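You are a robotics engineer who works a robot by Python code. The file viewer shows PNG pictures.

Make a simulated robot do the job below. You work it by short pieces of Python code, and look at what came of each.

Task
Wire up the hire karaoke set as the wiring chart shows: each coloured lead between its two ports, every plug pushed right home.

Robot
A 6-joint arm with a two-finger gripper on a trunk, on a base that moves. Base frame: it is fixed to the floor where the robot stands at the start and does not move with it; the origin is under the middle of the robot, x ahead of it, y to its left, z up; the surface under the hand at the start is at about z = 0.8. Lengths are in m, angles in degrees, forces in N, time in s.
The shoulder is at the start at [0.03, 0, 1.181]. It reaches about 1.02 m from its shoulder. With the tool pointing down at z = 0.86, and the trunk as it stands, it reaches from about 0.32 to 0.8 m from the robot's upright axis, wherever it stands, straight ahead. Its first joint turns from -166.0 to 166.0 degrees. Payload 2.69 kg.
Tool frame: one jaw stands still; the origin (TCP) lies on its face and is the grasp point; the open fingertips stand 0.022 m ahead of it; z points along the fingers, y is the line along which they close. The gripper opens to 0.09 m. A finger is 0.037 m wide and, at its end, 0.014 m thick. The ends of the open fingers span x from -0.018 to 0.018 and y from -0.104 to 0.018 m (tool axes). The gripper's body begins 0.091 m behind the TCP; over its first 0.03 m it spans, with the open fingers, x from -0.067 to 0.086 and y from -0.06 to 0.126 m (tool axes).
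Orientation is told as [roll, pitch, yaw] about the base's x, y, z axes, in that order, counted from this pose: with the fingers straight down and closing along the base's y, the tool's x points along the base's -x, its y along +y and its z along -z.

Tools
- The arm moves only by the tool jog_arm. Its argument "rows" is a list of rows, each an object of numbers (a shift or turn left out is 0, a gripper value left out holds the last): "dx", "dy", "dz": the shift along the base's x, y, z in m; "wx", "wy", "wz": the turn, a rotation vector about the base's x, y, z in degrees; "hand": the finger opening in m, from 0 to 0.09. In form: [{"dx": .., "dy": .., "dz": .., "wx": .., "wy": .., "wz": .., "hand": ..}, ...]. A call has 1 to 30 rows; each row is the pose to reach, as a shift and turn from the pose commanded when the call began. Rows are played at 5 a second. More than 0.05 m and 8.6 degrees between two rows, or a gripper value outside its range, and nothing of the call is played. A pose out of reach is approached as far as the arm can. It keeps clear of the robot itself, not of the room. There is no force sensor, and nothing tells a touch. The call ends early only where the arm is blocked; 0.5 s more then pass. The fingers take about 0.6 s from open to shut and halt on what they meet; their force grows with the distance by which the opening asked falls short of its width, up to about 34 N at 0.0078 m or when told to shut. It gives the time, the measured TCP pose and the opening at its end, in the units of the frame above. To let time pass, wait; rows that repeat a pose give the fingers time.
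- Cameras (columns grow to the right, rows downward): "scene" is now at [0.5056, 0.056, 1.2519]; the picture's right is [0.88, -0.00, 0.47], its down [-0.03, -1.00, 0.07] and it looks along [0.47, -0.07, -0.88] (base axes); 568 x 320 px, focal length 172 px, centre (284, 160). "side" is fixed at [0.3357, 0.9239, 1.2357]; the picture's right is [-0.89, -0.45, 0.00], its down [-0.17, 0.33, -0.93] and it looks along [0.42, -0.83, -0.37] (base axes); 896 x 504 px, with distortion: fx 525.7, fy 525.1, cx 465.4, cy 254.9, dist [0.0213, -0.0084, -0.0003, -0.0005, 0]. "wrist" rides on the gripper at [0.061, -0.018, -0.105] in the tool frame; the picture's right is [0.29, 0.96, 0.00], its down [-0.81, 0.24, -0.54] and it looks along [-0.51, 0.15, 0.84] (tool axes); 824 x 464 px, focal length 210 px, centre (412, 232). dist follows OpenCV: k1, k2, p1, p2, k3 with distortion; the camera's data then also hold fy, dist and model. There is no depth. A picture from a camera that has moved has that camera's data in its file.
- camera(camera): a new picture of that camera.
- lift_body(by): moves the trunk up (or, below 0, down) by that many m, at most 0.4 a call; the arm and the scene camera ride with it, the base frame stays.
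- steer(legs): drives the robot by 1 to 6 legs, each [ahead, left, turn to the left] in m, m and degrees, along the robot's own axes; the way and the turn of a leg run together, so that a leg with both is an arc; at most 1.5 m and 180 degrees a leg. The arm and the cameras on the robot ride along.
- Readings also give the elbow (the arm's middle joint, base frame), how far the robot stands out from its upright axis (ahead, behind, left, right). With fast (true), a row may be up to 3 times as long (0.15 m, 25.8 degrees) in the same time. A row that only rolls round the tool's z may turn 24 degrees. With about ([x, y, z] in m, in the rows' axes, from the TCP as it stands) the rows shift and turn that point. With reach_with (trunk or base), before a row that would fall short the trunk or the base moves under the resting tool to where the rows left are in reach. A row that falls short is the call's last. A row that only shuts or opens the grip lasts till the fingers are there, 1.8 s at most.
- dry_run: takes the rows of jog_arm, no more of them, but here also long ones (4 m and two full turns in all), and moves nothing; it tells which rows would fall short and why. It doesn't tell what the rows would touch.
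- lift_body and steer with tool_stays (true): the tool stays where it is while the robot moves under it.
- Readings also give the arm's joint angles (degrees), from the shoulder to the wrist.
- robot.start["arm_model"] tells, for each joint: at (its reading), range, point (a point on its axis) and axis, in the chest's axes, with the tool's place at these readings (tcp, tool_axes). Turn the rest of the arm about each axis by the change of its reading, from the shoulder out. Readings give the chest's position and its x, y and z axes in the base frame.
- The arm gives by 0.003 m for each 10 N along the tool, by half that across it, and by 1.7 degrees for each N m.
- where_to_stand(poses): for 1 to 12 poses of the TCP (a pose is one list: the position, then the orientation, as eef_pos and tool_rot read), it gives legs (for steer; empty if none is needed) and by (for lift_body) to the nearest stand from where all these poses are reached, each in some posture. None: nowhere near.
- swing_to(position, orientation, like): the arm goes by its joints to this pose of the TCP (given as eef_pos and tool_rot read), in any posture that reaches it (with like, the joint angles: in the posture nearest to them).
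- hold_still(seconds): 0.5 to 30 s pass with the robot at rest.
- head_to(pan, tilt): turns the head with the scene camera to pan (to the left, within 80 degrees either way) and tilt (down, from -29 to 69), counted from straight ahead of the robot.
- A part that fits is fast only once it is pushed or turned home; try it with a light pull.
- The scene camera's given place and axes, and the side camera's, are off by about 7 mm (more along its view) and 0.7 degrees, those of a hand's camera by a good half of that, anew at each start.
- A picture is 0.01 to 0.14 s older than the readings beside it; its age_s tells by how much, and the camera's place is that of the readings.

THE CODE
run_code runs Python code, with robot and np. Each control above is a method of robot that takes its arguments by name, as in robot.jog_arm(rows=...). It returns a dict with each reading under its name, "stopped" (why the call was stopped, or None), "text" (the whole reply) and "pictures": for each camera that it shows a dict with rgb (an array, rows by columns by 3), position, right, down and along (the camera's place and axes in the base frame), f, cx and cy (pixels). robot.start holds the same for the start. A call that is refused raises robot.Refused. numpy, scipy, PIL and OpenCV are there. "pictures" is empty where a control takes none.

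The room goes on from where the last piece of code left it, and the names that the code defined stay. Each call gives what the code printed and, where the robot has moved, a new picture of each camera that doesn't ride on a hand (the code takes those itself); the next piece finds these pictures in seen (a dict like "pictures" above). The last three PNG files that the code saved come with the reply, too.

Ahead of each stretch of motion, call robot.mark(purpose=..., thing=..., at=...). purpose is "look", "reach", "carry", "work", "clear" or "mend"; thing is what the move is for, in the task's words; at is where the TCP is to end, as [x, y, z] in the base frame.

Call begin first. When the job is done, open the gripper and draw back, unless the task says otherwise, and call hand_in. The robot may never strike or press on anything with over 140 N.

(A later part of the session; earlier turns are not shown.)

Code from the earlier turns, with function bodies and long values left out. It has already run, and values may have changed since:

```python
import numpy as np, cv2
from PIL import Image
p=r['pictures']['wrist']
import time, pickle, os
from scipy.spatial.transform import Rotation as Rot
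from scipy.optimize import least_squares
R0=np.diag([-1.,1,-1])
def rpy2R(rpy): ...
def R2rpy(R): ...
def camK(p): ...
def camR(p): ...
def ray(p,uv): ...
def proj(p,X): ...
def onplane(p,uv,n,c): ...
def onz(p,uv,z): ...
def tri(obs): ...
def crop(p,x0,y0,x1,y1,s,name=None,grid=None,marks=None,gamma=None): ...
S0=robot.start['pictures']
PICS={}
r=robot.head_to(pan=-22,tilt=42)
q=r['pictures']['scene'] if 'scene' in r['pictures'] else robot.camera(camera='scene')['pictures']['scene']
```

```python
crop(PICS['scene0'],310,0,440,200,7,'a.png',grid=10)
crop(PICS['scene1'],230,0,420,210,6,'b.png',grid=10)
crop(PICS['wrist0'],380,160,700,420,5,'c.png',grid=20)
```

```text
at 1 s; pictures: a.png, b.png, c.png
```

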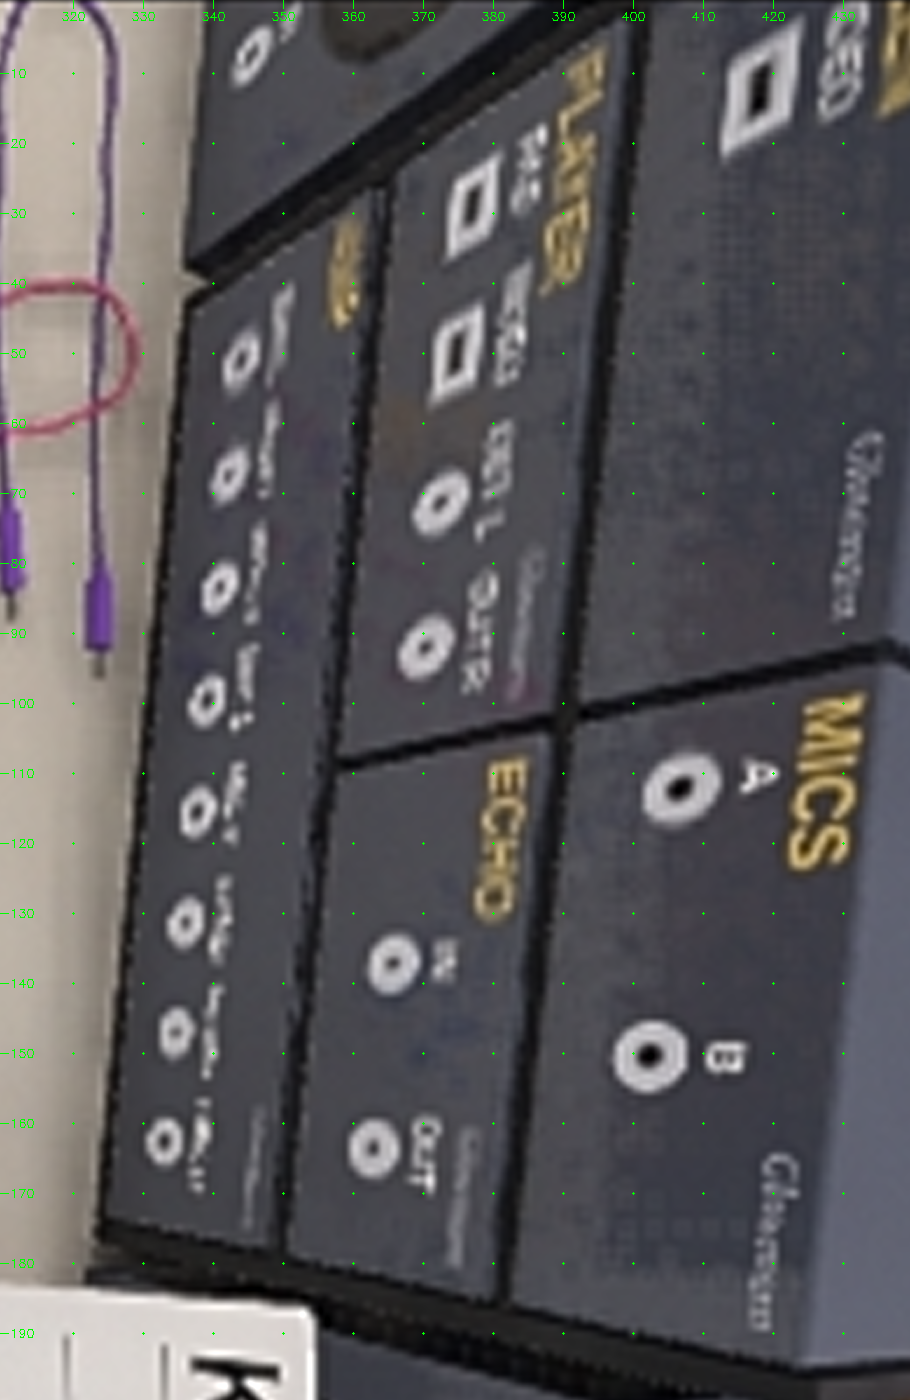

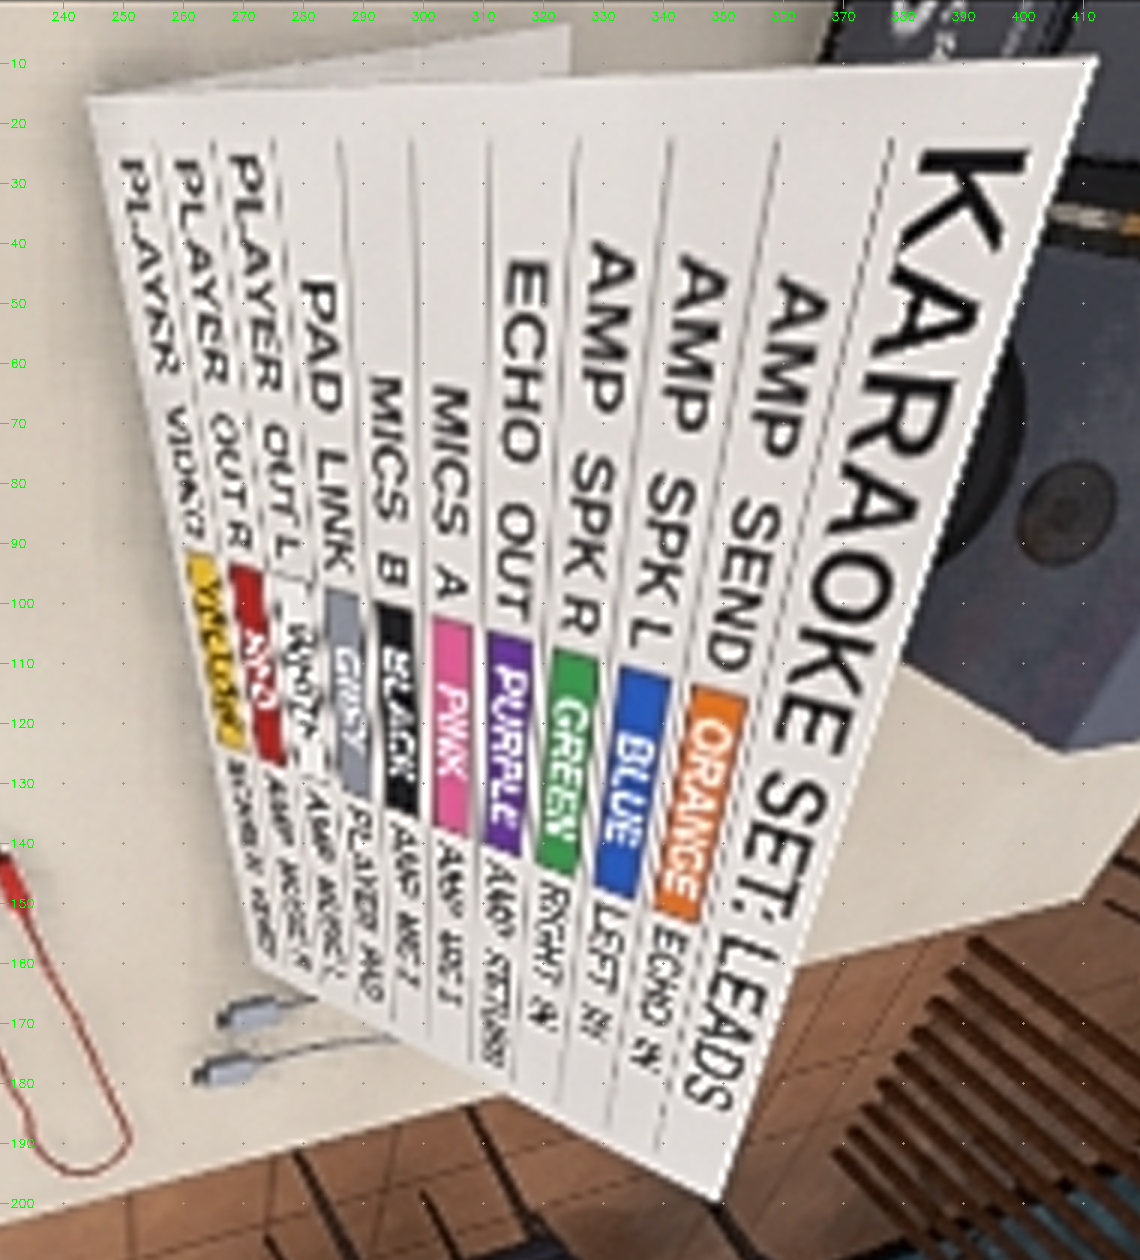

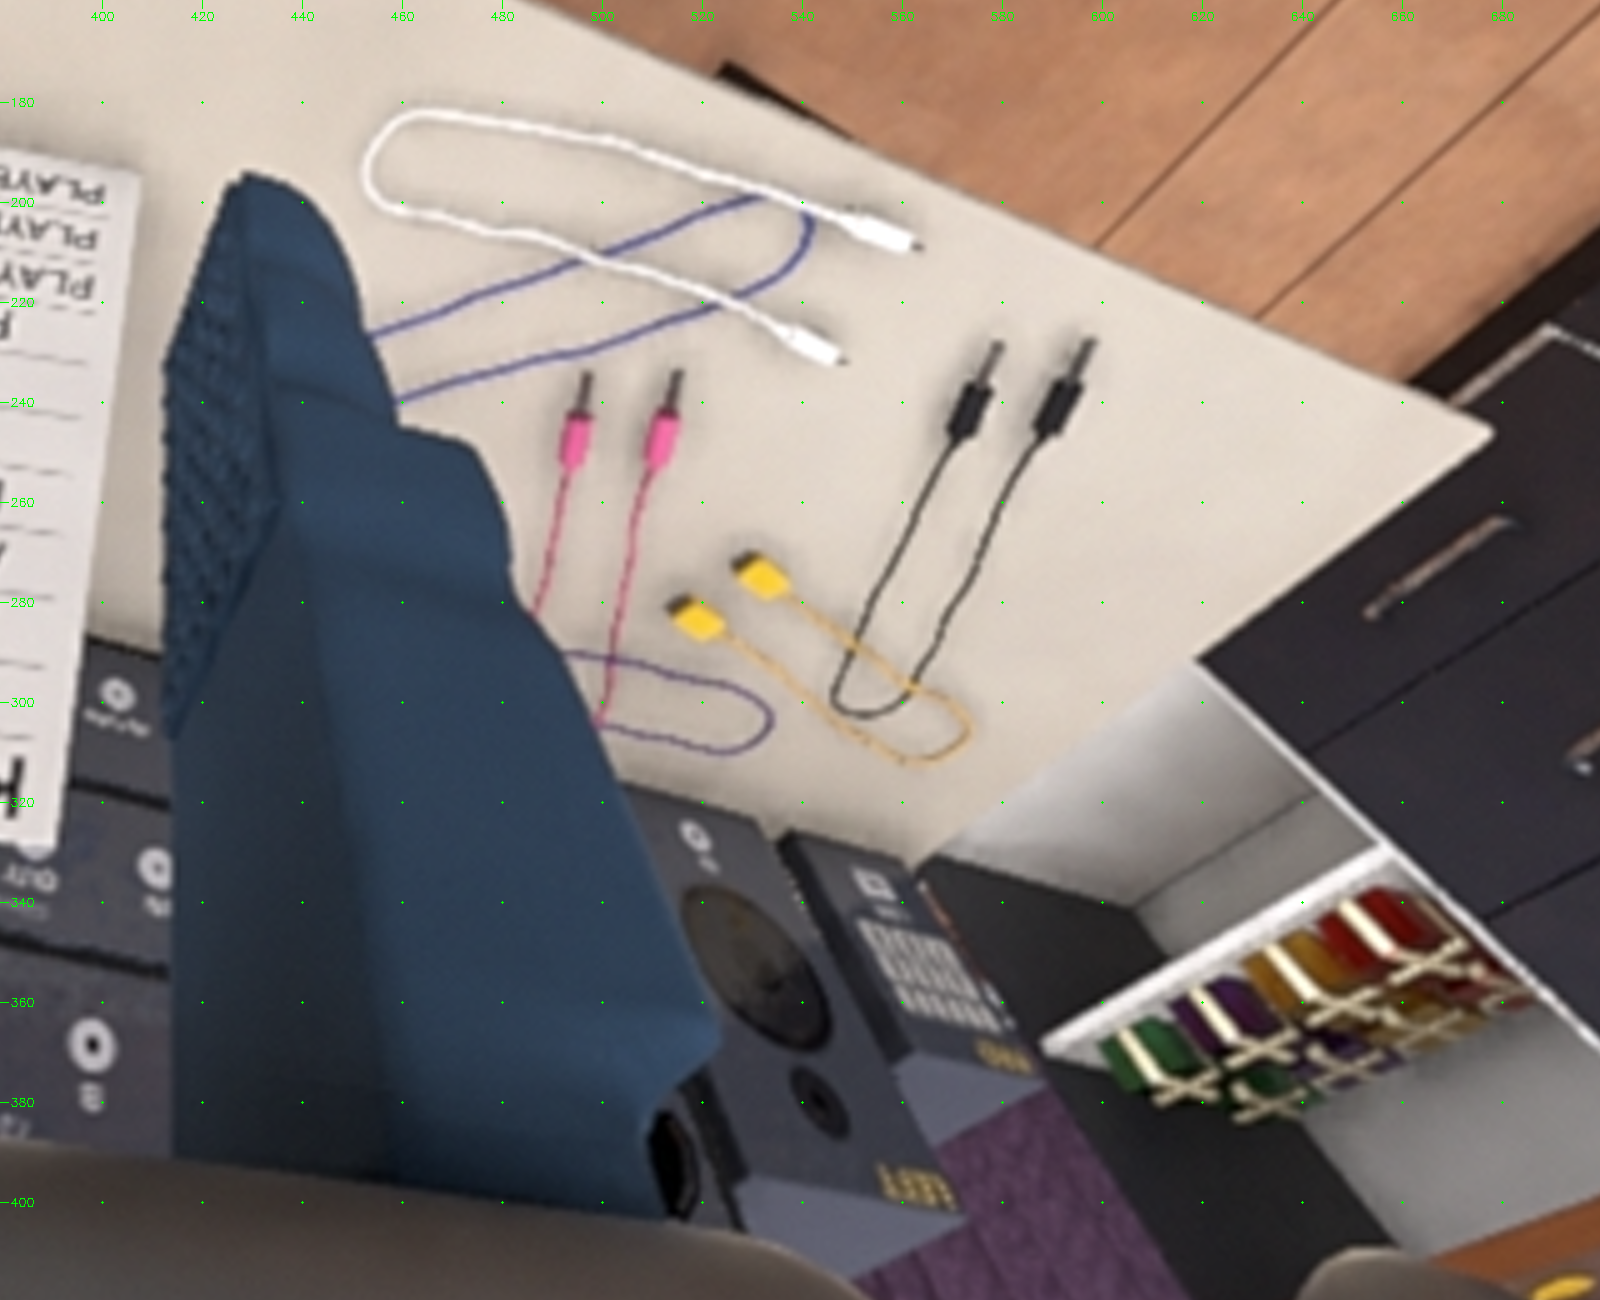

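```python
from scipy import ndimage as ndi
def ringc(p,uv,rad=8,up=4):
    # subpixel centre of the filled bright blob near uv
    g=p['rgb'].astype(np.float32).mean(2)
    x0,y0=int(round(uv[0]))-rad,int(round(uv[1]))-rad
    M=np.array([[up,0,-(x0-0.5)*up-0.5],[0,up,-(y0-0.5)*up-0.5]],float)
    n=(2*rad+1)*up
    s=cv2.warpAffine(g,M,(n,n),flags=cv2.INTER_CUBIC,borderMode=cv2.BORDER_REPLICATE)
    c=n//2; k=n//4
    hi=np.percentile(s[c-k:c+k,c-k:c+k],92); lo=np.percentile(s,25)
    m=ndi.binary_fill_holes(s>(hi+lo)/2)
    L,nl=ndi.label(m)
    cs=ndi.center_of_mass(m,L,range(1,nl+1)); ar=ndi.sum(m,L,range(1,nl+1))
    i=np.argmin([np.hypot(a[0]-c,a[1]-c)+(1e3 if A<4*up*up else 0) for a,A in zip(cs,ar)])
    return np.array([(cs[i][1]+0.5)/up+x0-0.5,(cs[i][0]+0.5)/up+y0-0.5])
sd={'SPKL':(298.5,296),'MUSL':(321,285.5),'MUSR':(341.5,275.5),'MIC1':(360.5,266.3),'MIC2':(378,258),'SEND':(394.3,250),'RET':(409.3,242.5),'SPKR':(423.3,235.7),
 'PPAD':(288.3,236),'PVID':(313.6,227),'OUTL':(337.2,218.4),'OUTR':(358.2,210.8),'EIN':(398.8,196),'EOUT':(419.8,188.4),'SVID':(291,175.8),'MA':(379.6,153.5),'MB':(407,146.7),'RIN':(457.8,223.7),'LIN':(224.3,340),'LINK':(106,399)}
sc={'SPKL':(343.8,51),'MUSL':(342.3,67.4),'MUSR':(340.8,83.5),'MIC1':(339,99.5),'MIC2':(337.8,115.5),'SEND':(336,131.3),'RET':(334.5,147),'SPKR':(333,162.6),
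 'PPAD':(377,29),'PVID':(374.8,50),'OUTL':(372.5,71.3),'OUTR':(370.3,92),'EIN':(365.6,137.2),'EOUT':(363,163.6),'SVID':(418,13),'MA':(406.8,112.3),'MB':(402.3,150.3),'LIN':(345.4,7.7)}
wr={'RET':(403,298.3),'EIN':(411,333),'MB':(398,368.6),'LIN':(518.5,326.7),'LINK':(554.3,336.5)}
OBS={}
for k in sd:
    rad=16 if k in('LINK',) else 11 if k in('SVID','PPAD','PVID','LIN') else 7
    o=[('side0',ringc(PICS['side0'],sd[k],rad))]
    if k in sc: o.append(('scene0',ringc(PICS['scene0'],sc[k],10 if k in('SVID','PPAD','PVID') else 7 if k in ('MA','MB') else 5)))
    if k in wr and k!='EIN': o.append(('wrist0',ringc(PICS['wrist0'],wr[k],6)))
    OBS[k]=o
    if len(o)>1:
        X,e=tri([(PICS[a],b) for a,b in o]); print(k,X,e)
ch={'TL':[('side0',(496.5,142)),('scene0',(354.5,186.5)),('scene1',(412.5,9)),('wrist0',(390.5,329))],
'TR':[('side0',(546,115)),('scene1',(349.5,200))],
'BL':[('side0',(565,275)),('scene1',(244,15.5)),('wrist0',(407.5,194.5)),('scene0',(231,177.5))],
'BR':[('side0',(595,216)),('scene1',(272,181))],
'foot':[('side0',(476,264)),('scene1',(324.5,3.5)),('scene0',(293,166))]}
for k,o in ch.items():
    print(k,*tri([(PICS[a],np.array(b)) for a,b in o]))
```

```text
SPKL [0.9288 0.3528 0.8494] [array([-0.3, -0.3]), array([-0.2,  0.1])]
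MUSL [0.9244 0.3033 0.849 ] [array([-0.2, -0.2]), array([-0.1,  0. ])]
MUSR [0.9199 0.254  0.8489] [array([-0.1, -0.2]), array([-0.1,  0. ])]
MIC1 [0.9153 0.2045 0.8483] [array([-0., -0.]), array([-0.,  0.])]
MIC2 [0.9107 0.1554 0.8484] [array([-0., -0.]), array([-0.,  0.])]
SEND [0.9059 0.106  0.848 ] [array([0.1, 0.1]), array([ 0.1, -0. ])]
RET [0.9022 0.0554 0.8467] [array([0.1, 0.4]), array([-0. ,  0.5]), array([0.4, 0.4])]
SPKR [0.8964 0.008  0.8478] [array([0.2, 0.2]), array([ 0.2, -0. ])]
PPAD [0.9302 0.3562 0.9558] [array([-0.4, -0.5]), array([-0.4,  0.2])]
PVID [0.9253 0.3041 0.9556] [array([-0.3, -0.4]), array([-0.3,  0.1])]
OUTL [0.9206 0.2505 0.9551] [array([-0.2, -0.2]), array([-0.2,  0.1])]
OUTR [0.9157 0.1982 0.9548] [array([-0.1, -0.1]), array([-0.1,  0. ])]
EIN [0.9048 0.0822 0.9543] [array([0., 0.]), array([ 0., -0.])]
EOUT [0.898  0.0136 0.9542] [array([0.1, 0.1]), array([ 0.2, -0. ])]
SVID [0.9291 0.3357 1.0476] [array([-0.3, -0.7]), array([-0.7,  0.3])]
MA [0.9101 0.1304 1.0464] [array([-0. , -0.1]), array([-0.1,  0. ])]
MB [0.9022 0.0494 1.0458] [array([0.1, 0.2]), array([-0., -0.]), array([-0. ,  0.2])]
LIN [0.9415 0.4902 0.8369] [array([-0.1,  0.1]), array([-0.8,  0.9]), array([0.5, 0.8])]
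LINK [0.9556 0.6473 0.8357] [array([0.9, 1.1]), array([0.1, 0.5])]
TL [ 0.7374 -0.0087  1.0604] [array([-0.2, -0.4]), array([-0.5,  0.3]), array([ 0.9, -3. ]), array([-1.2, -0.2])]
TR [ 0.7752 -0.4201  1.0604] [array([0.5, 0.6]), array([0.7, 0.2])]
BL [ 0.5881 -0.0226  0.8047] [array([-0.1,  0.3]), array([ 0.2, -0.2]), array([0.3, 0.5]), array([-0.6,  0.7])]
BR [ 0.6511 -0.6045  0.7514] [array([4.8, 0.6]), array([ 2.9, -1.2])]
foot [ 0.776  -0.0029  0.801 ] [array([-0.2, -0. ]), array([ 0.1, -0.8]), array([-0.1,  0.5])]
at 1 s; pictures: none, as the robot has not moved
```

```python
sdp=PICS['side0']
P0={k:tri([(PICS[a],b) for a,b in o])[0] for k,o in OBS.items() if len(o)>1}
A=np.array(list(P0.values())); c=np.polyfit(A[:,1],A[:,0],1); print('panel',c,np.degrees(np.arctan(c[0])))
n=np.array([1,-c[0],0]);n/=np.linalg.norm(n); cpl=n@[c[1],0,0]
print('RIN',onplane(sdp,OBS['RIN'][0][1],n,cpl))
for nm,uv in {'spkR TL':(439.5,139),'spkR TR':(474,130),'spkR BR':(473,229),'spkR BL':(440.5,246),'stack TL':(257,151),'stack TR':(433,117),'spkL TR':(246,187),'spkL TL':(141,214),'padTL':(25,329),'padTR':(129,290)}.items():
    print(nm,onplane(sdp,uv,n,cpl))
for nm,uv in {'wedge back':(493,251),'wedge front':(556,260),'plate':(476,264),'green1':(489,207),'green1tip':(482,213),'green2tip':(502,216),'or1':(477,199.5),'or2':(477,205),'grey1':(612,209),'grey2':(601,212),'red1':(639,236),'red2':(659,237),'tablecorner':(696,213),'tableedge':(490,503),'tableleft':(0,425),'tablefar':(490,182)}.items():
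    print(nm,onz(sdp,uv,0.805))
# top-down mosaics
def ortho(p,x0,x1,y0,y1,z,res=0.001):
    xs=np.arange(x1,x0,-res);ys=np.arange(y1,y0,-res)
    Y,X=np.meshgrid(ys,xs);Pw=np.stack([X,Y,np.full_like(X,z)],-1).reshape(-1,3)
    Xc=(Pw-p['position'])@camR(p); ok=Xc[:,2]>0.01
    x=Xc[:,0]/np.maximum(Xc[:,2],0.01);y=Xc[:,1]/np.maximum(Xc[:,2],0.01)
    if 'dist' in p:
        k1,k2,p1,p2,k3=p['dist'];r2=np.minimum(x*x+y*y,2);f=1+k1*r2+k2*r2*r2
        x,y=x*f+2*p1*x*y+p2*(r2+2*x*x),y*f+p1*(r2+2*y*y)+2*p2*x*y
    u=np.where(ok,x*p['f']+p['cx'],-9);v=np.where(ok,y*p.get('fy',p['f'])+p['cy'],-9)
    im=cv2.remap(p['rgb'],u.reshape(X.shape).astype(np.float32),v.reshape(X.shape).astype(np.float32),cv2.INTER_CUBIC)
    st=0.1 if (y1-y0)>0.45 else 0.05 if (y1-y0)>0.22 else 0.02
    for gx in np.arange(np.ceil(x0/st)*st,x1,st):
        r_=int((x1-gx)/res); cv2.putText(im,'%.2f'%gx,(2,r_+4),0,0.4,(0,160,0),1)
        for gy in np.arange(np.ceil(y0/st)*st,y1,st):
            cv2.drawMarker(im,(int((y1-gy)/res),r_),(0,200,0),cv2.MARKER_CROSS,5,1)
    for gy in np.arange(np.ceil(y0/st)*st,y1,st): cv2.putText(im,'%.2f'%gy,(int((y1-gy)/res)-14,12),0,0.4,(0,160,0),1)
    return im
Image.fromarray(np.vstack([ortho(sdp,0.3,1.1,-0.9,0.9,0.807),ortho(PICS['wrist0'],0.3,1.1,-0.9,0.9,0.807)])).save('a.png')
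```

```text
panel [0.0915 0.897 ] 5.228141908825757
RIN [ 0.885  -0.1312  0.8357]
spkR TL [ 0.8914 -0.0612  1.0458]
spkR TR [ 0.8785 -0.2029  1.0463]
spkR BR [ 0.8786 -0.201   0.802 ]
spkR BL [ 0.8918 -0.0572  0.8033]
stack TL [0.9326 0.3893 1.093 ]
stack TR [ 0.8934 -0.0393  1.0937]
spkL TR [0.9351 0.4158 1.0468]
spkL TL [0.9482 0.5598 1.0458]
padTL [0.9608 0.697  0.9576]
padTR [0.9513 0.5933 0.9597]
wedge back [ 0.7697 -0.0785  0.805 ]
wedge front [ 0.6281 -0.0909  0.805 ]
plate [0.7715 0.0056 0.805 ]
green1 [ 0.9171 -0.384   0.805 ]
green1tip [ 0.9109 -0.3238  0.805 ]
green2tip [ 0.8517 -0.3235  0.805 ]
or1 [ 0.9805 -0.4381  0.805 ]
or2 [ 0.956  -0.3867  0.805 ]
grey1 [ 0.6023 -0.5196  0.805 ]
grey2 [ 0.6231 -0.4779  0.805 ]
red1 [ 0.4964 -0.3252  0.805 ]
red2 [ 0.4527 -0.3392  0.805 ]
tablecorner [ 0.3907 -0.5831  0.805 ]
tableedge [0.4925 0.556  0.805 ]
tableleft [1.0693 0.712  0.805 ]
tablefar [ 1.0326 -0.6483  0.805 ]
at 1 s; pictures: a.png
```

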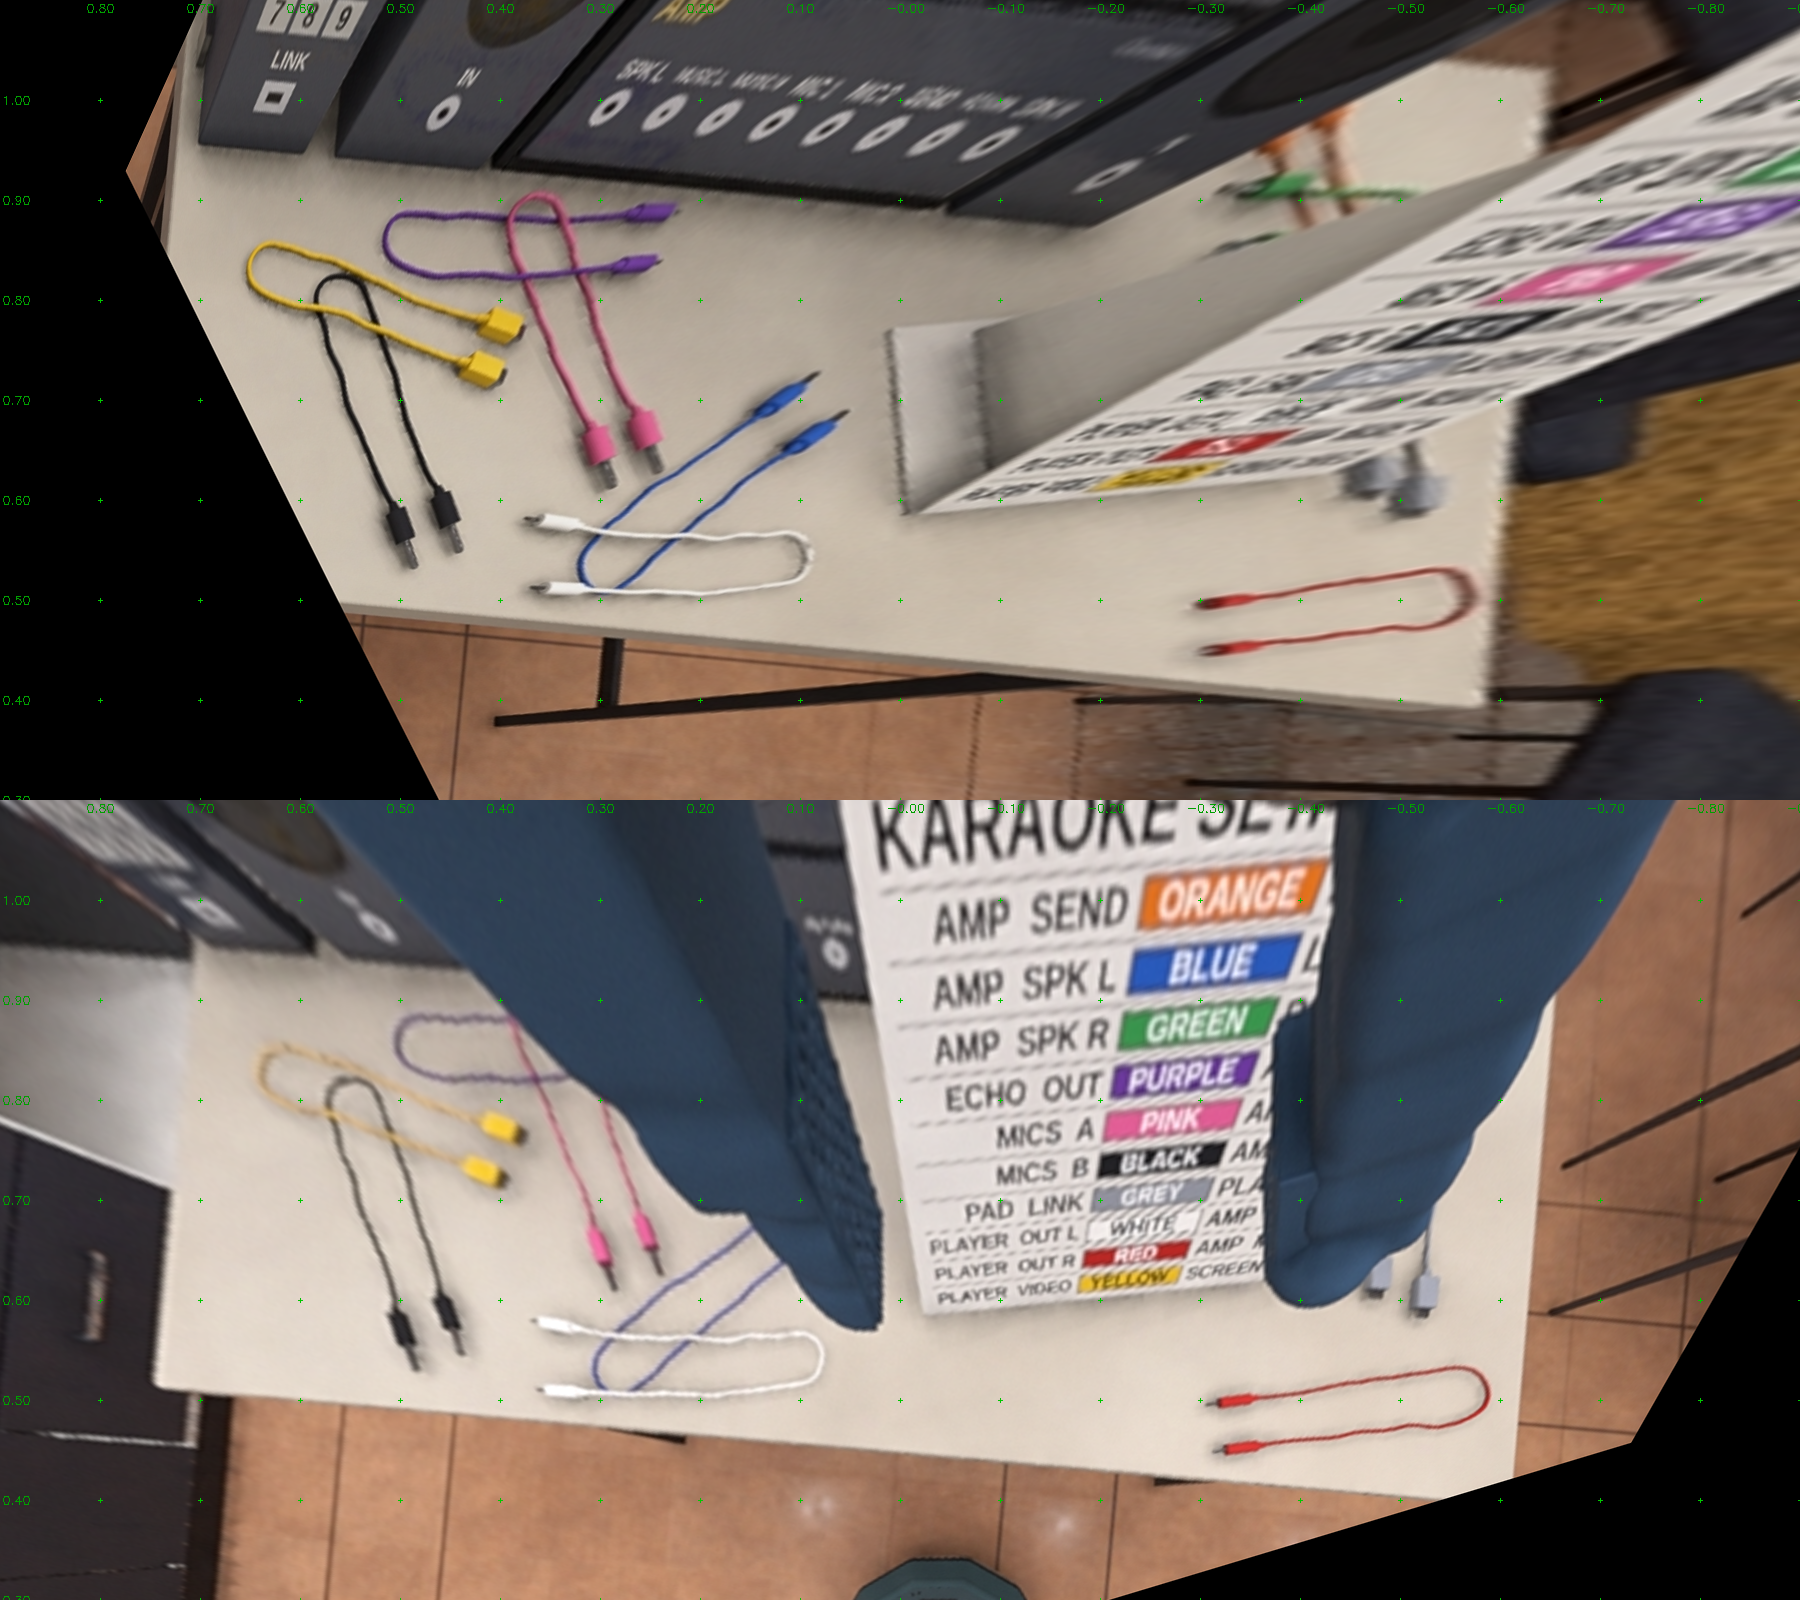

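```python
T0p=np.array(robot.start['eef_pos']); T0R=rpy2R(robot.start['tool_rot'])
def toolpts(p,pts,Tp,TR): return proj(p,np.array(pts)@TR.T+Tp)
pts=[[x,y,z] for y in (0,-0.09) for x in(-0.018,0.018) for z in (0.022,0,-0.022)]
cols=[(255,0,0) if q[2]>0.01 else (255,255,0) if q[2]>-0.01 else (0,255,255) for q in pts]
m=[(u[0],u[1],c) for u,c in zip(toolpts(PICS['wrist0'],pts,T0p,T0R),cols)]
crop(PICS['wrist0'],160,120,520,380,4.5,'a.png',grid=20,marks=m,gamma=0.6)
m=[(u[0],u[1],c) for u,c in zip(toolpts(PICS['scene1'],pts,T0p,T0R),cols)]
crop(PICS['scene1'],40,60,280,320,5,'b.png',grid=20,marks=m,gamma=0.6)
m=[(u[0],u[1],c) for u,c in zip(toolpts(PICS['side0'],pts,T0p,T0R),cols)]
crop(robot.camera(camera='side')['pictures']['side'],600,0,740,110,9,'c.png',grid=20,marks=m,gamma=0.6)
```

```text
at 1 s; pictures: a.png, b.png, c.png
```

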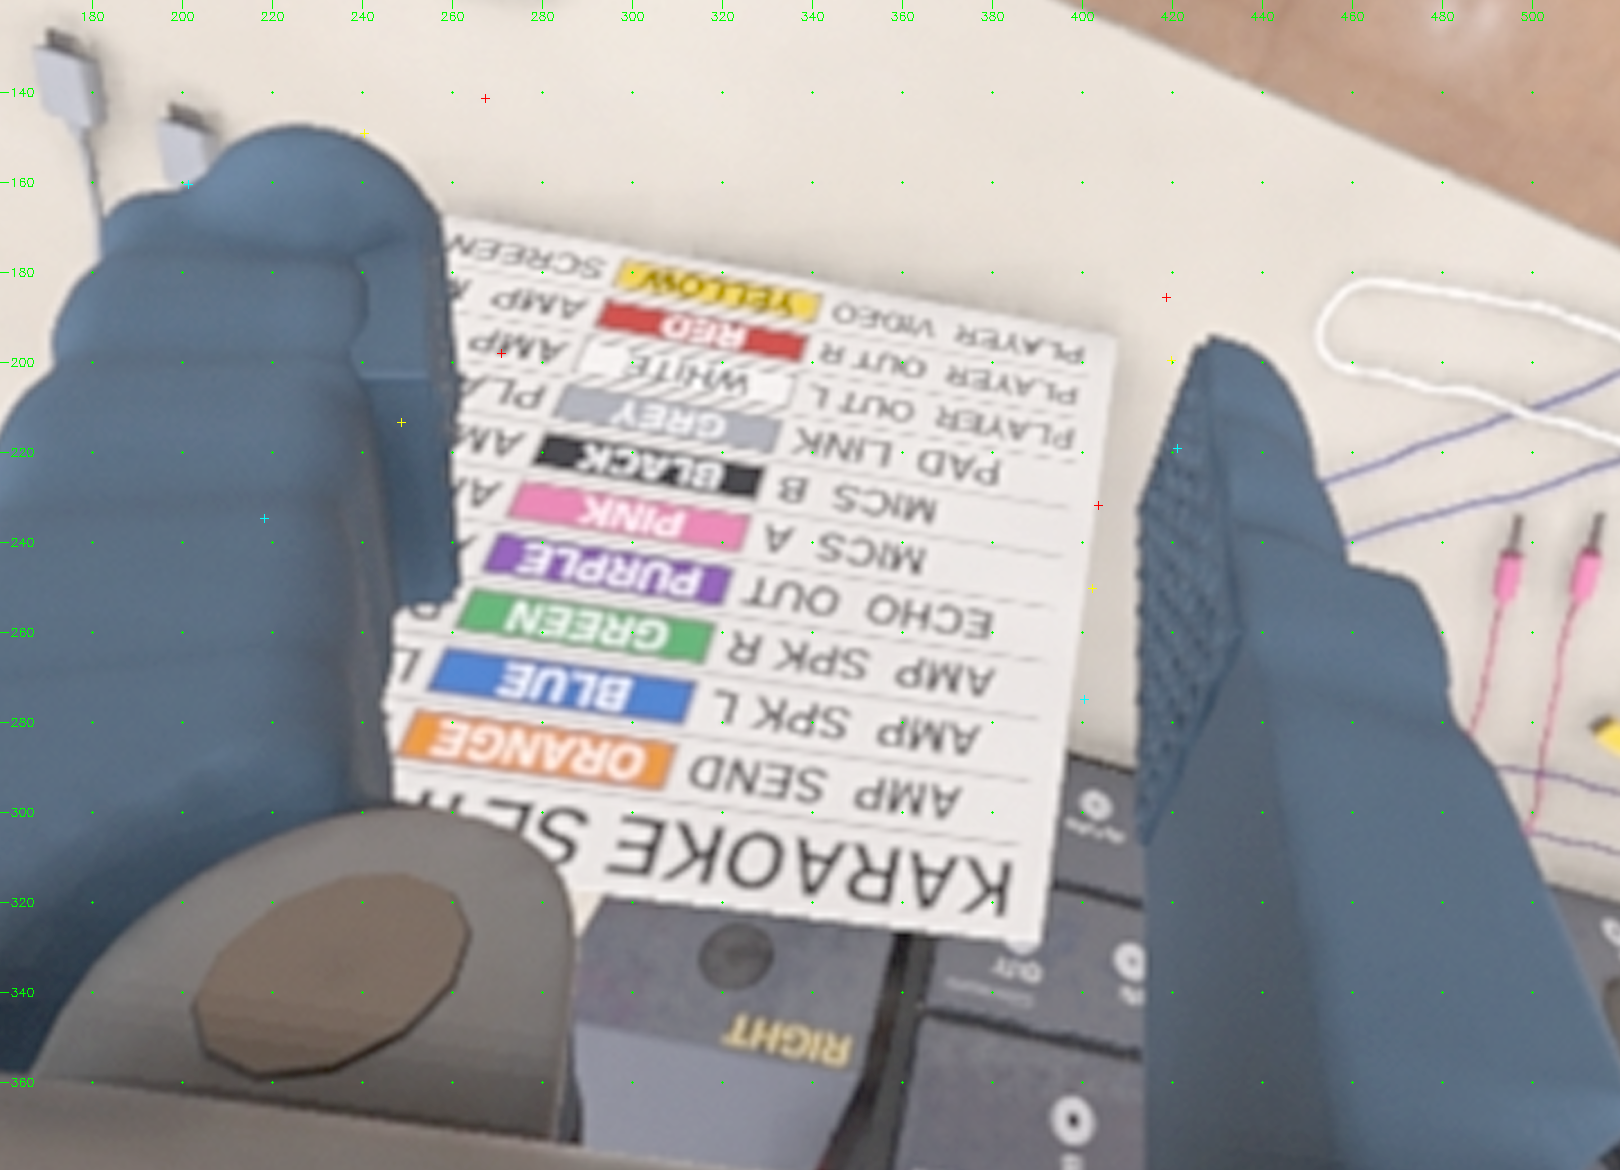

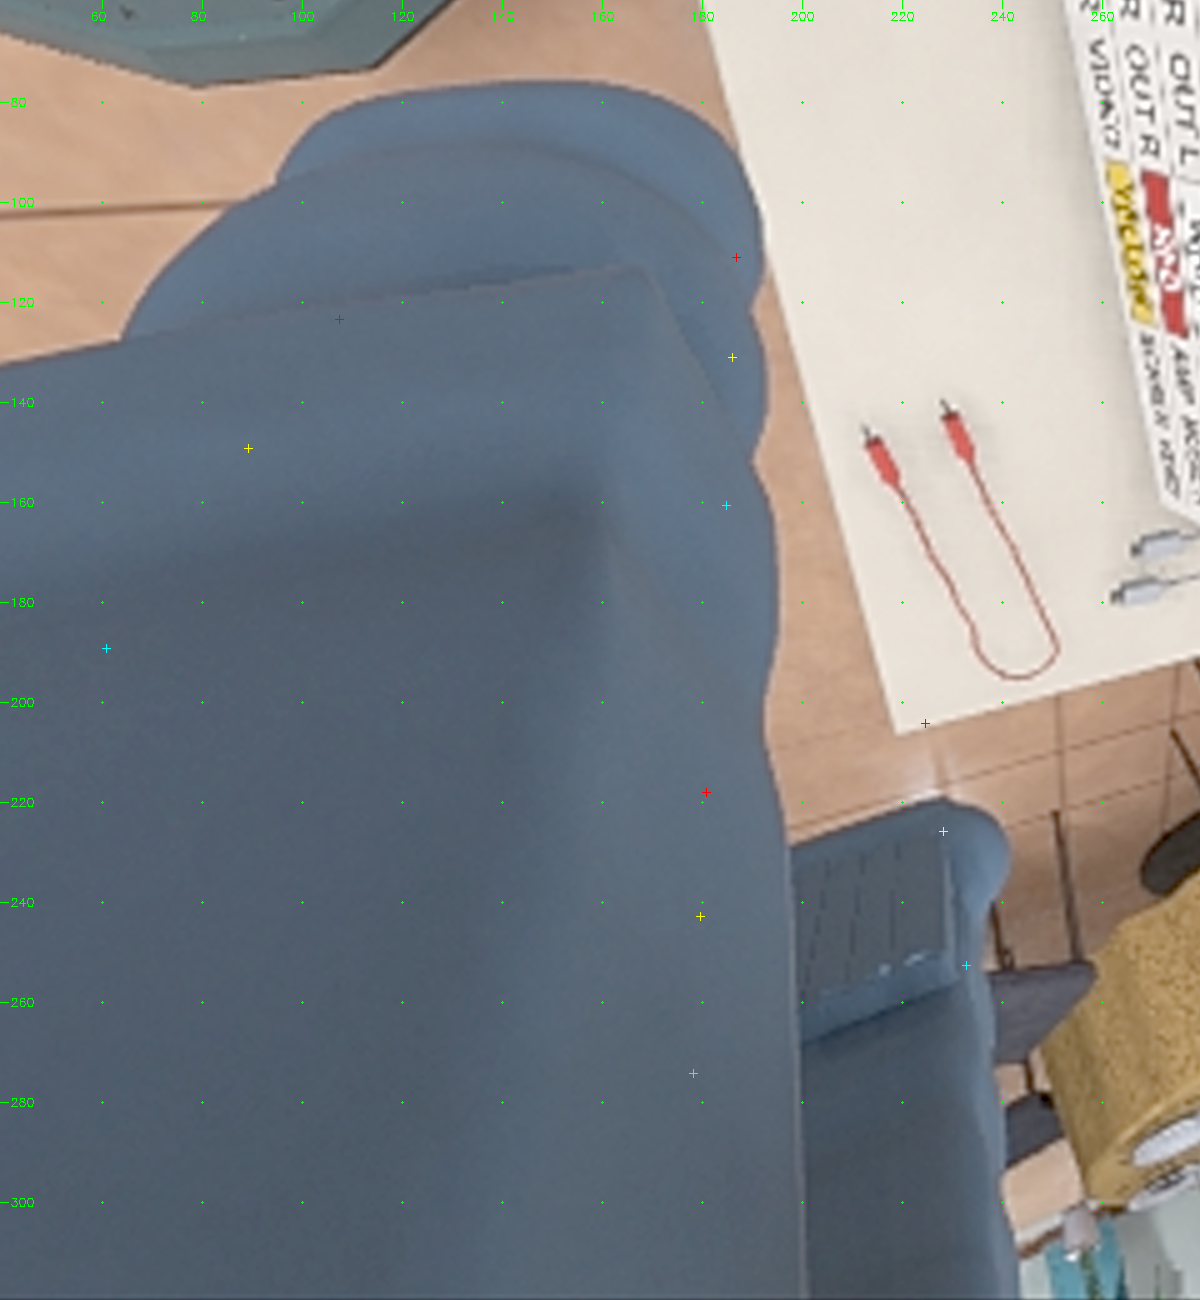

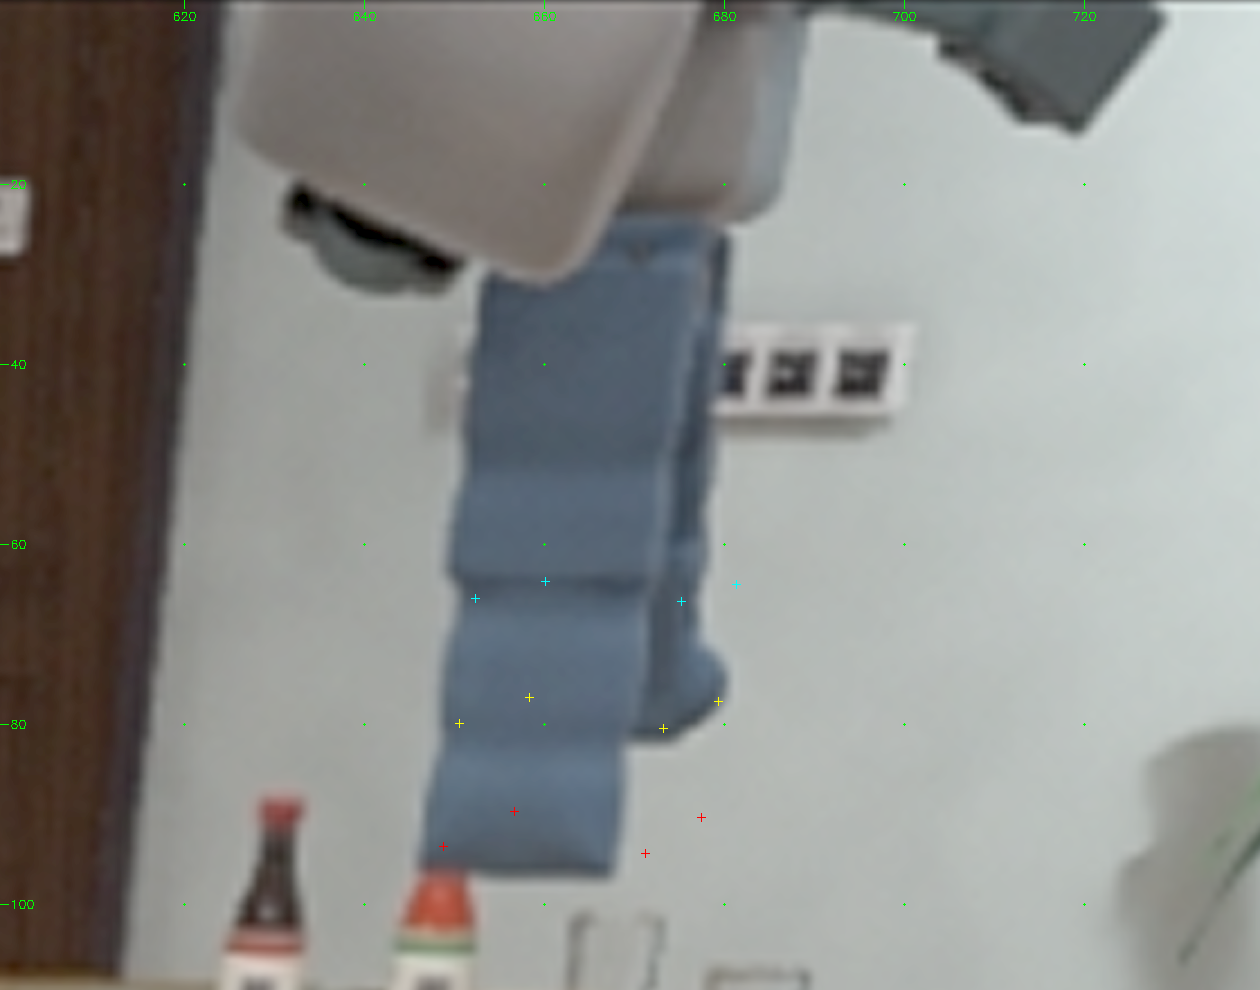

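```python
AM=robot.start['arm_model']
JI=[0,1,3,4,5,6]
AX=np.array(AM['axis'],float)[JI]; AX/=np.linalg.norm(AX,axis=1)[:,None]
PT=np.array(AM['point'],float)[JI]; Q0=np.array(AM['at'],float)[JI]; RG=np.array(AM['range'],float)[JI]
TA=np.array(AM['tool_axes'],float).T; u_,s_,vt_=np.linalg.svd(TA); TA=u_@vt_
def fk(q,chest,all=False):
    cp,cR=chest; R=np.eye(3); t=np.zeros(3); pts=[]
    for i in range(6):
        pts.append(cp+cR@(R@PT[i]+t))
        Ri=Rot.from_rotvec(AX[i]*np.radians(q[i]-Q0[i])).as_matrix()
        t=R@(PT[i]-Ri@PT[i])+t; R=R@Ri
    P=cp+cR@(R@np.array(AM['tcp'])+t); RR=cR@R@TA
    return (P,RR,np.array(pts)) if all else (P,RR)
def ik(P,R,chest,q0,bounded=False):
    def f(q):
        p,r=fk(q,chest); return np.r_[(p-P)*1000,Rot.from_matrix(r@R.T).as_rotvec()*200]
    s=least_squares(f,np.clip(q0,RG[:,0]+.1,RG[:,1]-.1),bounds=(RG[:,0],RG[:,1])) if bounded else least_squares(f,q0,method='lm')
    return s.x,np.linalg.norm(s.fun)
def chestat(x,y,h=0,z=1.1804): return (np.array([x,y,z]),Rot.from_euler('z',h,degrees=True).as_matrix())
PYAW=-5.23
def Rz(a): return Rot.from_euler('z',a,degrees=True).as_matrix()
def gR(yaw,th,roll=0,flip=False):
    # tool rotation for a plug that points along yaw, fingers th deg below its axis, rolled to the left by roll
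    R=Rz(yaw)@Rot.from_euler('x',-roll,degrees=True).as_matrix()@Rot.from_euler('y',-(90-th),degrees=True).as_matrix()@R0
    return R@np.diag([-1.,-1,1]) if flip else R
print(gR(0,75),R2rpy(gR(-40,75)))
w=PICS['wrist0']
for nm,uv in {'chairleg1':(100,108),'chairleg2':(122,178),'chairleg3':(85,245),'chairleg4':(38,151),'slat':(108,308),'slat2':(64,300),'tleg R':(313,77),'tleg L':(524,173),'cab':(662,236),'cab2':(790,134)}.items(): print(nm,onz(w,uv,0))
print('leg',onz(sdp,(636,442),0),'chair',onz(sdp,(738,291),0),onz(sdp,(785,277),0),onz(sdp,(676,264),0))
print('head',[onplane(sdp,uv,[0,1,0],0.07) for uv in [(612,10),(646,33),(672,0)]])
print('body',[onplane(sdp,uv,[0,1,0],-0.02) for uv in [(686,22),(689,2)]],'cam',[onplane(sdp,uv,[0,1,0],-0.06) for uv in [(719,14),(729,2),(704,6)]])
print('chest',[onplane(sdp,uv,[0,1,0],0.03) for uv in [(830,225),(802,360),(850,425),(880,197)]])
for b in [(0.17,0.25),(0.15,0.3)]:
  for nm,P,R in [('blue',[0.705,0.125,0.83],gR(-55,75)),('SPKL',[0.905,0.36,0.87],gR(PYAW,75)),('LIN',[0.917,0.5,0.86],gR(PYAW,75)),('black',[0.58,0.5,0.83],gR(-165,75)),('white',[0.51,0.335,0.83],gR(90,75)),('MB',[0.877,0.055,1.07],gR(PYAW,75))]:
    print(b,nm,*ik(np.array(P),R,chestat(*b),Q0))
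```

```text
[[-0.9659  0.      0.2588]
 [ 0.      1.      0.    ]
 [-0.2588  0.     -0.9659]] [  0. -15. -40.]
chairleg1 [ 0.9089 -1.6331  0.    ]
chairleg2 [ 1.3151 -1.6799  0.    ]
chairleg3 [ 1.998  -2.1636  0.    ]
chairleg4 [ 1.269  -2.0811  0.    ]
slat [ 2.8106 -2.3295  0.    ]
slat2 [ 2.7943 -2.6631  0.    ]
tleg R [ 0.4493 -0.5641  0.    ]
tleg L [0.5652 0.6993 0.    ]
cab [0.6792 1.9271 0.    ]
cab2 [-0.0545  1.9975  0.    ]
leg [ 0.4538 -0.5784  0.    ] chair [ 0.1743 -2.0048  0.    ] [-0.0577 -2.3244  0.    ] [ 0.5122 -2.2495  0.    ]
head [array([0.5249, 0.07  , 1.2787]), array([0.4732, 0.07  , 1.2475]), array([0.4439, 0.07  , 1.289 ])]
body [array([ 0.4306, -0.02  ,  1.2636]), array([ 0.4305, -0.02  ,  1.2911])] cam [array([ 0.3884, -0.06  ,  1.2751]), array([ 0.3772, -0.06  ,  1.2915]), array([ 0.4117, -0.06  ,  1.2871])]
chest [array([0.1887, 0.03  , 0.9869]), array([0.1769, 0.03  , 0.759 ]), array([0.0912, 0.03  , 0.6617]), array([0.1412, 0.03  , 1.0349])]
(0.17, 0.25) blue [  9.0188  50.5209 113.7561 -64.0392  11.952  108.5342] 1.568171060764451e-13
(0.17, 0.25) SPKL [-10.1188  60.5538  76.6054  -8.1359  28.711   22.0116] 1.4001380092963476e-13
(0.17, 0.25) LIN [-21.2041  68.1651  61.1905 -10.7631  37.7507  34.2193] 1.7152649615674098e-13
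(0.17, 0.25) black [ -31.0297   52.7058  106.6704 -352.7877   35.3761  549.6081] 4.982319029304447e-13
(0.17, 0.25) white [ -4.2326  45.7785 141.0327 -63.0316 -16.863  -23.6126] 4.340484646817865e-13
(0.17, 0.25) MB [ 17.0551  42.5892  77.6709   4.247   45.2392 -14.4229] 2.5103961252905435e-13
(0.15, 0.3) blue [ 14.2445  52.2277 108.2147 -50.2845  12.7098  89.3624] 1.6206652858025905e-13
(0.15, 0.3) SPKL [-5.5995 62.1233 73.003  -5.48   30.36   15.2146] 1.1200612924785925e-13
(0.15, 0.3) LIN [-16.8451  68.5766  60.2774  -9.0899  37.6614  28.6296] 3.581785501165174e-13
(0.15, 0.3) black [ -25.0435   52.3458  107.7957 -355.3625   34.8293  545.8896] 5.805382384129015e-13
(0.15, 0.3) white [  4.63    45.8354 137.9362 -81.0441 -15.1459 -14.0605] 2.850678998379347e-13
(0.15, 0.3) MB [ 20.5806  47.8217  67.7206   5.0735  50.1951 -18.1019] 4.009906545931224e-13
at 1 s; pictures: none, as the robot has not moved
```

```python
def ikb(P,R,chest,seeds=None):
    best=None
    for j7 in (-120,0,120):
        q,e=ik(np.array(P,float),R,chest,np.array([0,50,90,0,40,j7]),True)
        if e<0.5 and q[4]>0: return q
        if best is None or e<best[1]: best=(q,e)
    return best[0] if best[1]<0.5 else None
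tests=[('blue',[0.705,0.125,0.83],gR(-55,75)),('SPKL',[0.905,0.36,0.87],gR(PYAW,75)),('LIN',[0.917,0.5,0.86],gR(PYAW,75)),('black',[0.58,0.5,0.83],gR(-165,75)),('white',[0.51,0.335,0.83],gR(90,75)),('MB',[0.877,0.055,1.07],gR(PYAW,75)),('RET',[0.877,0.06,0.87],gR(PYAW,75))]
for b in [(0.12,0.28,0,1.18),(0.12,0.28,0,1.06),(0.12,0.28,0,0.98)]:
  for nm,P,R in tests:
    q=ikb(P,R,chestat(*b)); print(b,nm,None if q is None else q.round(0))
```

```text
(0.12, 0.28, 0, 1.18) blue [ 11.  54. 103. -41.  16.  83.]
(0.12, 0.28, 0, 1.18) SPKL [-7. 66. 63. -5. 36. 16.]
(0.12, 0.28, 0, 1.18) LIN [-18.  75.  46.  -8.  45.  28.]
(0.12, 0.28, 0, 1.18) black None
(0.12, 0.28, 0, 1.18) white None
(0.12, 0.28, 0, 1.18) MB [ 18.  51.  61.   4.  53. -15.]
(0.12, 0.28, 0, 1.18) RET [ 18.  67.  63.   5.  36. -17.]
(0.12, 0.28, 0, 1.06) blue [ 11.  40. 106. -25.  25.  65.]
(0.12, 0.28, 0, 1.06) SPKL [-7. 56. 64. -4. 45. 15.]
(0.12, 0.28, 0, 1.06) LIN [-18.  65.  49.  -7.  53.  26.]
(0.12, 0.28, 0, 1.06) black [ -26.   41.  103.    4.   50. -172.]
(0.12, 0.28, 0, 1.06) white [   1.   27.  137.   42.   23. -131.]
(0.12, 0.28, 0, 1.06) MB [ 18.  48.  49.   4.  69. -14.]
(0.12, 0.28, 0, 1.06) RET [ 18.  56.  64.   5.  45. -15.]
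(0.12, 0.28, 0, 0.98) blue [ 11.  32. 105. -19.  34.  58.]
(0.12, 0.28, 0, 0.98) SPKL [-7. 51. 61. -4. 53. 14.]
(0.12, 0.28, 0, 0.98) LIN [-18.  60.  45.  -7.  61.  25.]
(0.12, 0.28, 0, 0.98) black [ -26.   33.  102.    3.   59. -171.]
(0.12, 0.28, 0, 0.98) white [   1.   15.  135.   28.   34. -115.]
(0.12, 0.28, 0, 0.98) MB [ 18.  51.  31.   3.  83. -13.]
(0.12, 0.28, 0, 0.98) RET [ 18.  51.  61.   4.  53. -15.]
at 1 s; pictures: none, as the robot has not moved
```

```python
SN=[]; ST={}
WOFF=np.array([0.061,-0.018,-0.105])
WRt=T0R.T@camR(PICS['wrist0'])   # nominal wrist camera axes in the tool frame (refined below)
def note(r):
    ST['r']=r; return r
def qnow(): return np.array(ST['r']['joint angles'],float)[JI]
def chestnow():
    M=np.array(ST['r']['chest axes'],float).T; u,s,vt=np.linalg.svd(M); return np.array(ST['r']['chest position'],float),u@vt
def snap(tag='',cams=('wrist','scene','side')):
    s={'tag':tag,'r':{k:v for k,v in ST['r'].items() if k not in('pictures','text')}}
    for c in cams: s[c]=robot.camera(camera=c)['pictures'][c]
    s['P']=np.array(s['r']['eef_pos'],float); s['R']=rpy2R(s['r']['tool_rot'])
    SN.append(s); os.makedirs('snaps',exist_ok=True); pickle.dump(s,open('snaps/%03d.pkl'%(len(SN)-1),'wb'))
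    return s
def brief(r=None):
    r=r or ST['r']; print('t',r['clock'],'P',r['eef_pos'],'rot',r['tool_rot'],'w',r['width'],'q',r['joint angles'],'base',r['robot x, y, heading'],'chest z',r['chest position'][2],'stopped',r['stopped'])
SN.append({'tag':'start','r':{k:v for k,v in robot.start.items() if k not in('pictures','text','arm_model')},'wrist':PICS['wrist0'],'scene':PICS['scene0'],'side':PICS['side0'],'P':T0p,'R':T0R})
robot.mark(purpose='reach',thing='blue lead',at=[0.578,0.228,1.056])
note(robot.head_to(pan=0,tilt=10)); s=snap('head0')
note(robot.steer(legs=[[0.12,0.28,0]])); brief(); s=snap('steer1')
note(robot.lift_body(by=-0.12)); brief(); s=snap('lift1')
print(ST['r']['text'])
crop(s['wrist'],0,0,824,464,2,'w.png'); crop(s['side'],400,0,800,300,4,'c.png',grid=20,gamma=0.7)
```

```text
t 5.0 P [0.5758, 0.2345, 1.1765] rot [0.0, 0.1, 0.2] w 0.0899 q [6.9, 7.1, 0.0, 114.5, 0.0, 58.4, -6.9] base [0.1146, 0.2827, -0.0] chest z 1.1809 stopped None
t 7.0 P [0.5751, 0.233, 1.0584] rot [0.0, 0.1, 0.2] w 0.0899 q [6.9, 7.2, 0.0, 114.5, 0.0, 58.3, -6.9] base [0.1144, 0.2824, -0.0] chest z 1.0628 stopped None
clock: 7.0
eef_pos: [0.5751, 0.233, 1.0584]
tool_rot: [0.0, 0.1, 0.2]
width: 0.0899
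joint angles: [6.9, 7.2, 0.0, 114.5, 0.0, 58.3, -6.9]
elbow: [0.2379, 0.2725, 1.4588]
trunk travel left (down, up): [-0.13, 0.41]
robot x, y, heading: [0.1144, 0.2824, -0.0]
stands out: [0.51, 0.27, 0.27, 0.27]
chest position: [0.119, 0.284, 1.0628]
chest axes: [[1.0, 0.003, -0.0021], [-0.003, 1.0, 0.0002], [0.0021, -0.0002, 1.0]]
head pan, tilt: [-0.1, 9.9]
at 7 s; pictures: scene, side, w.png, c.png
```

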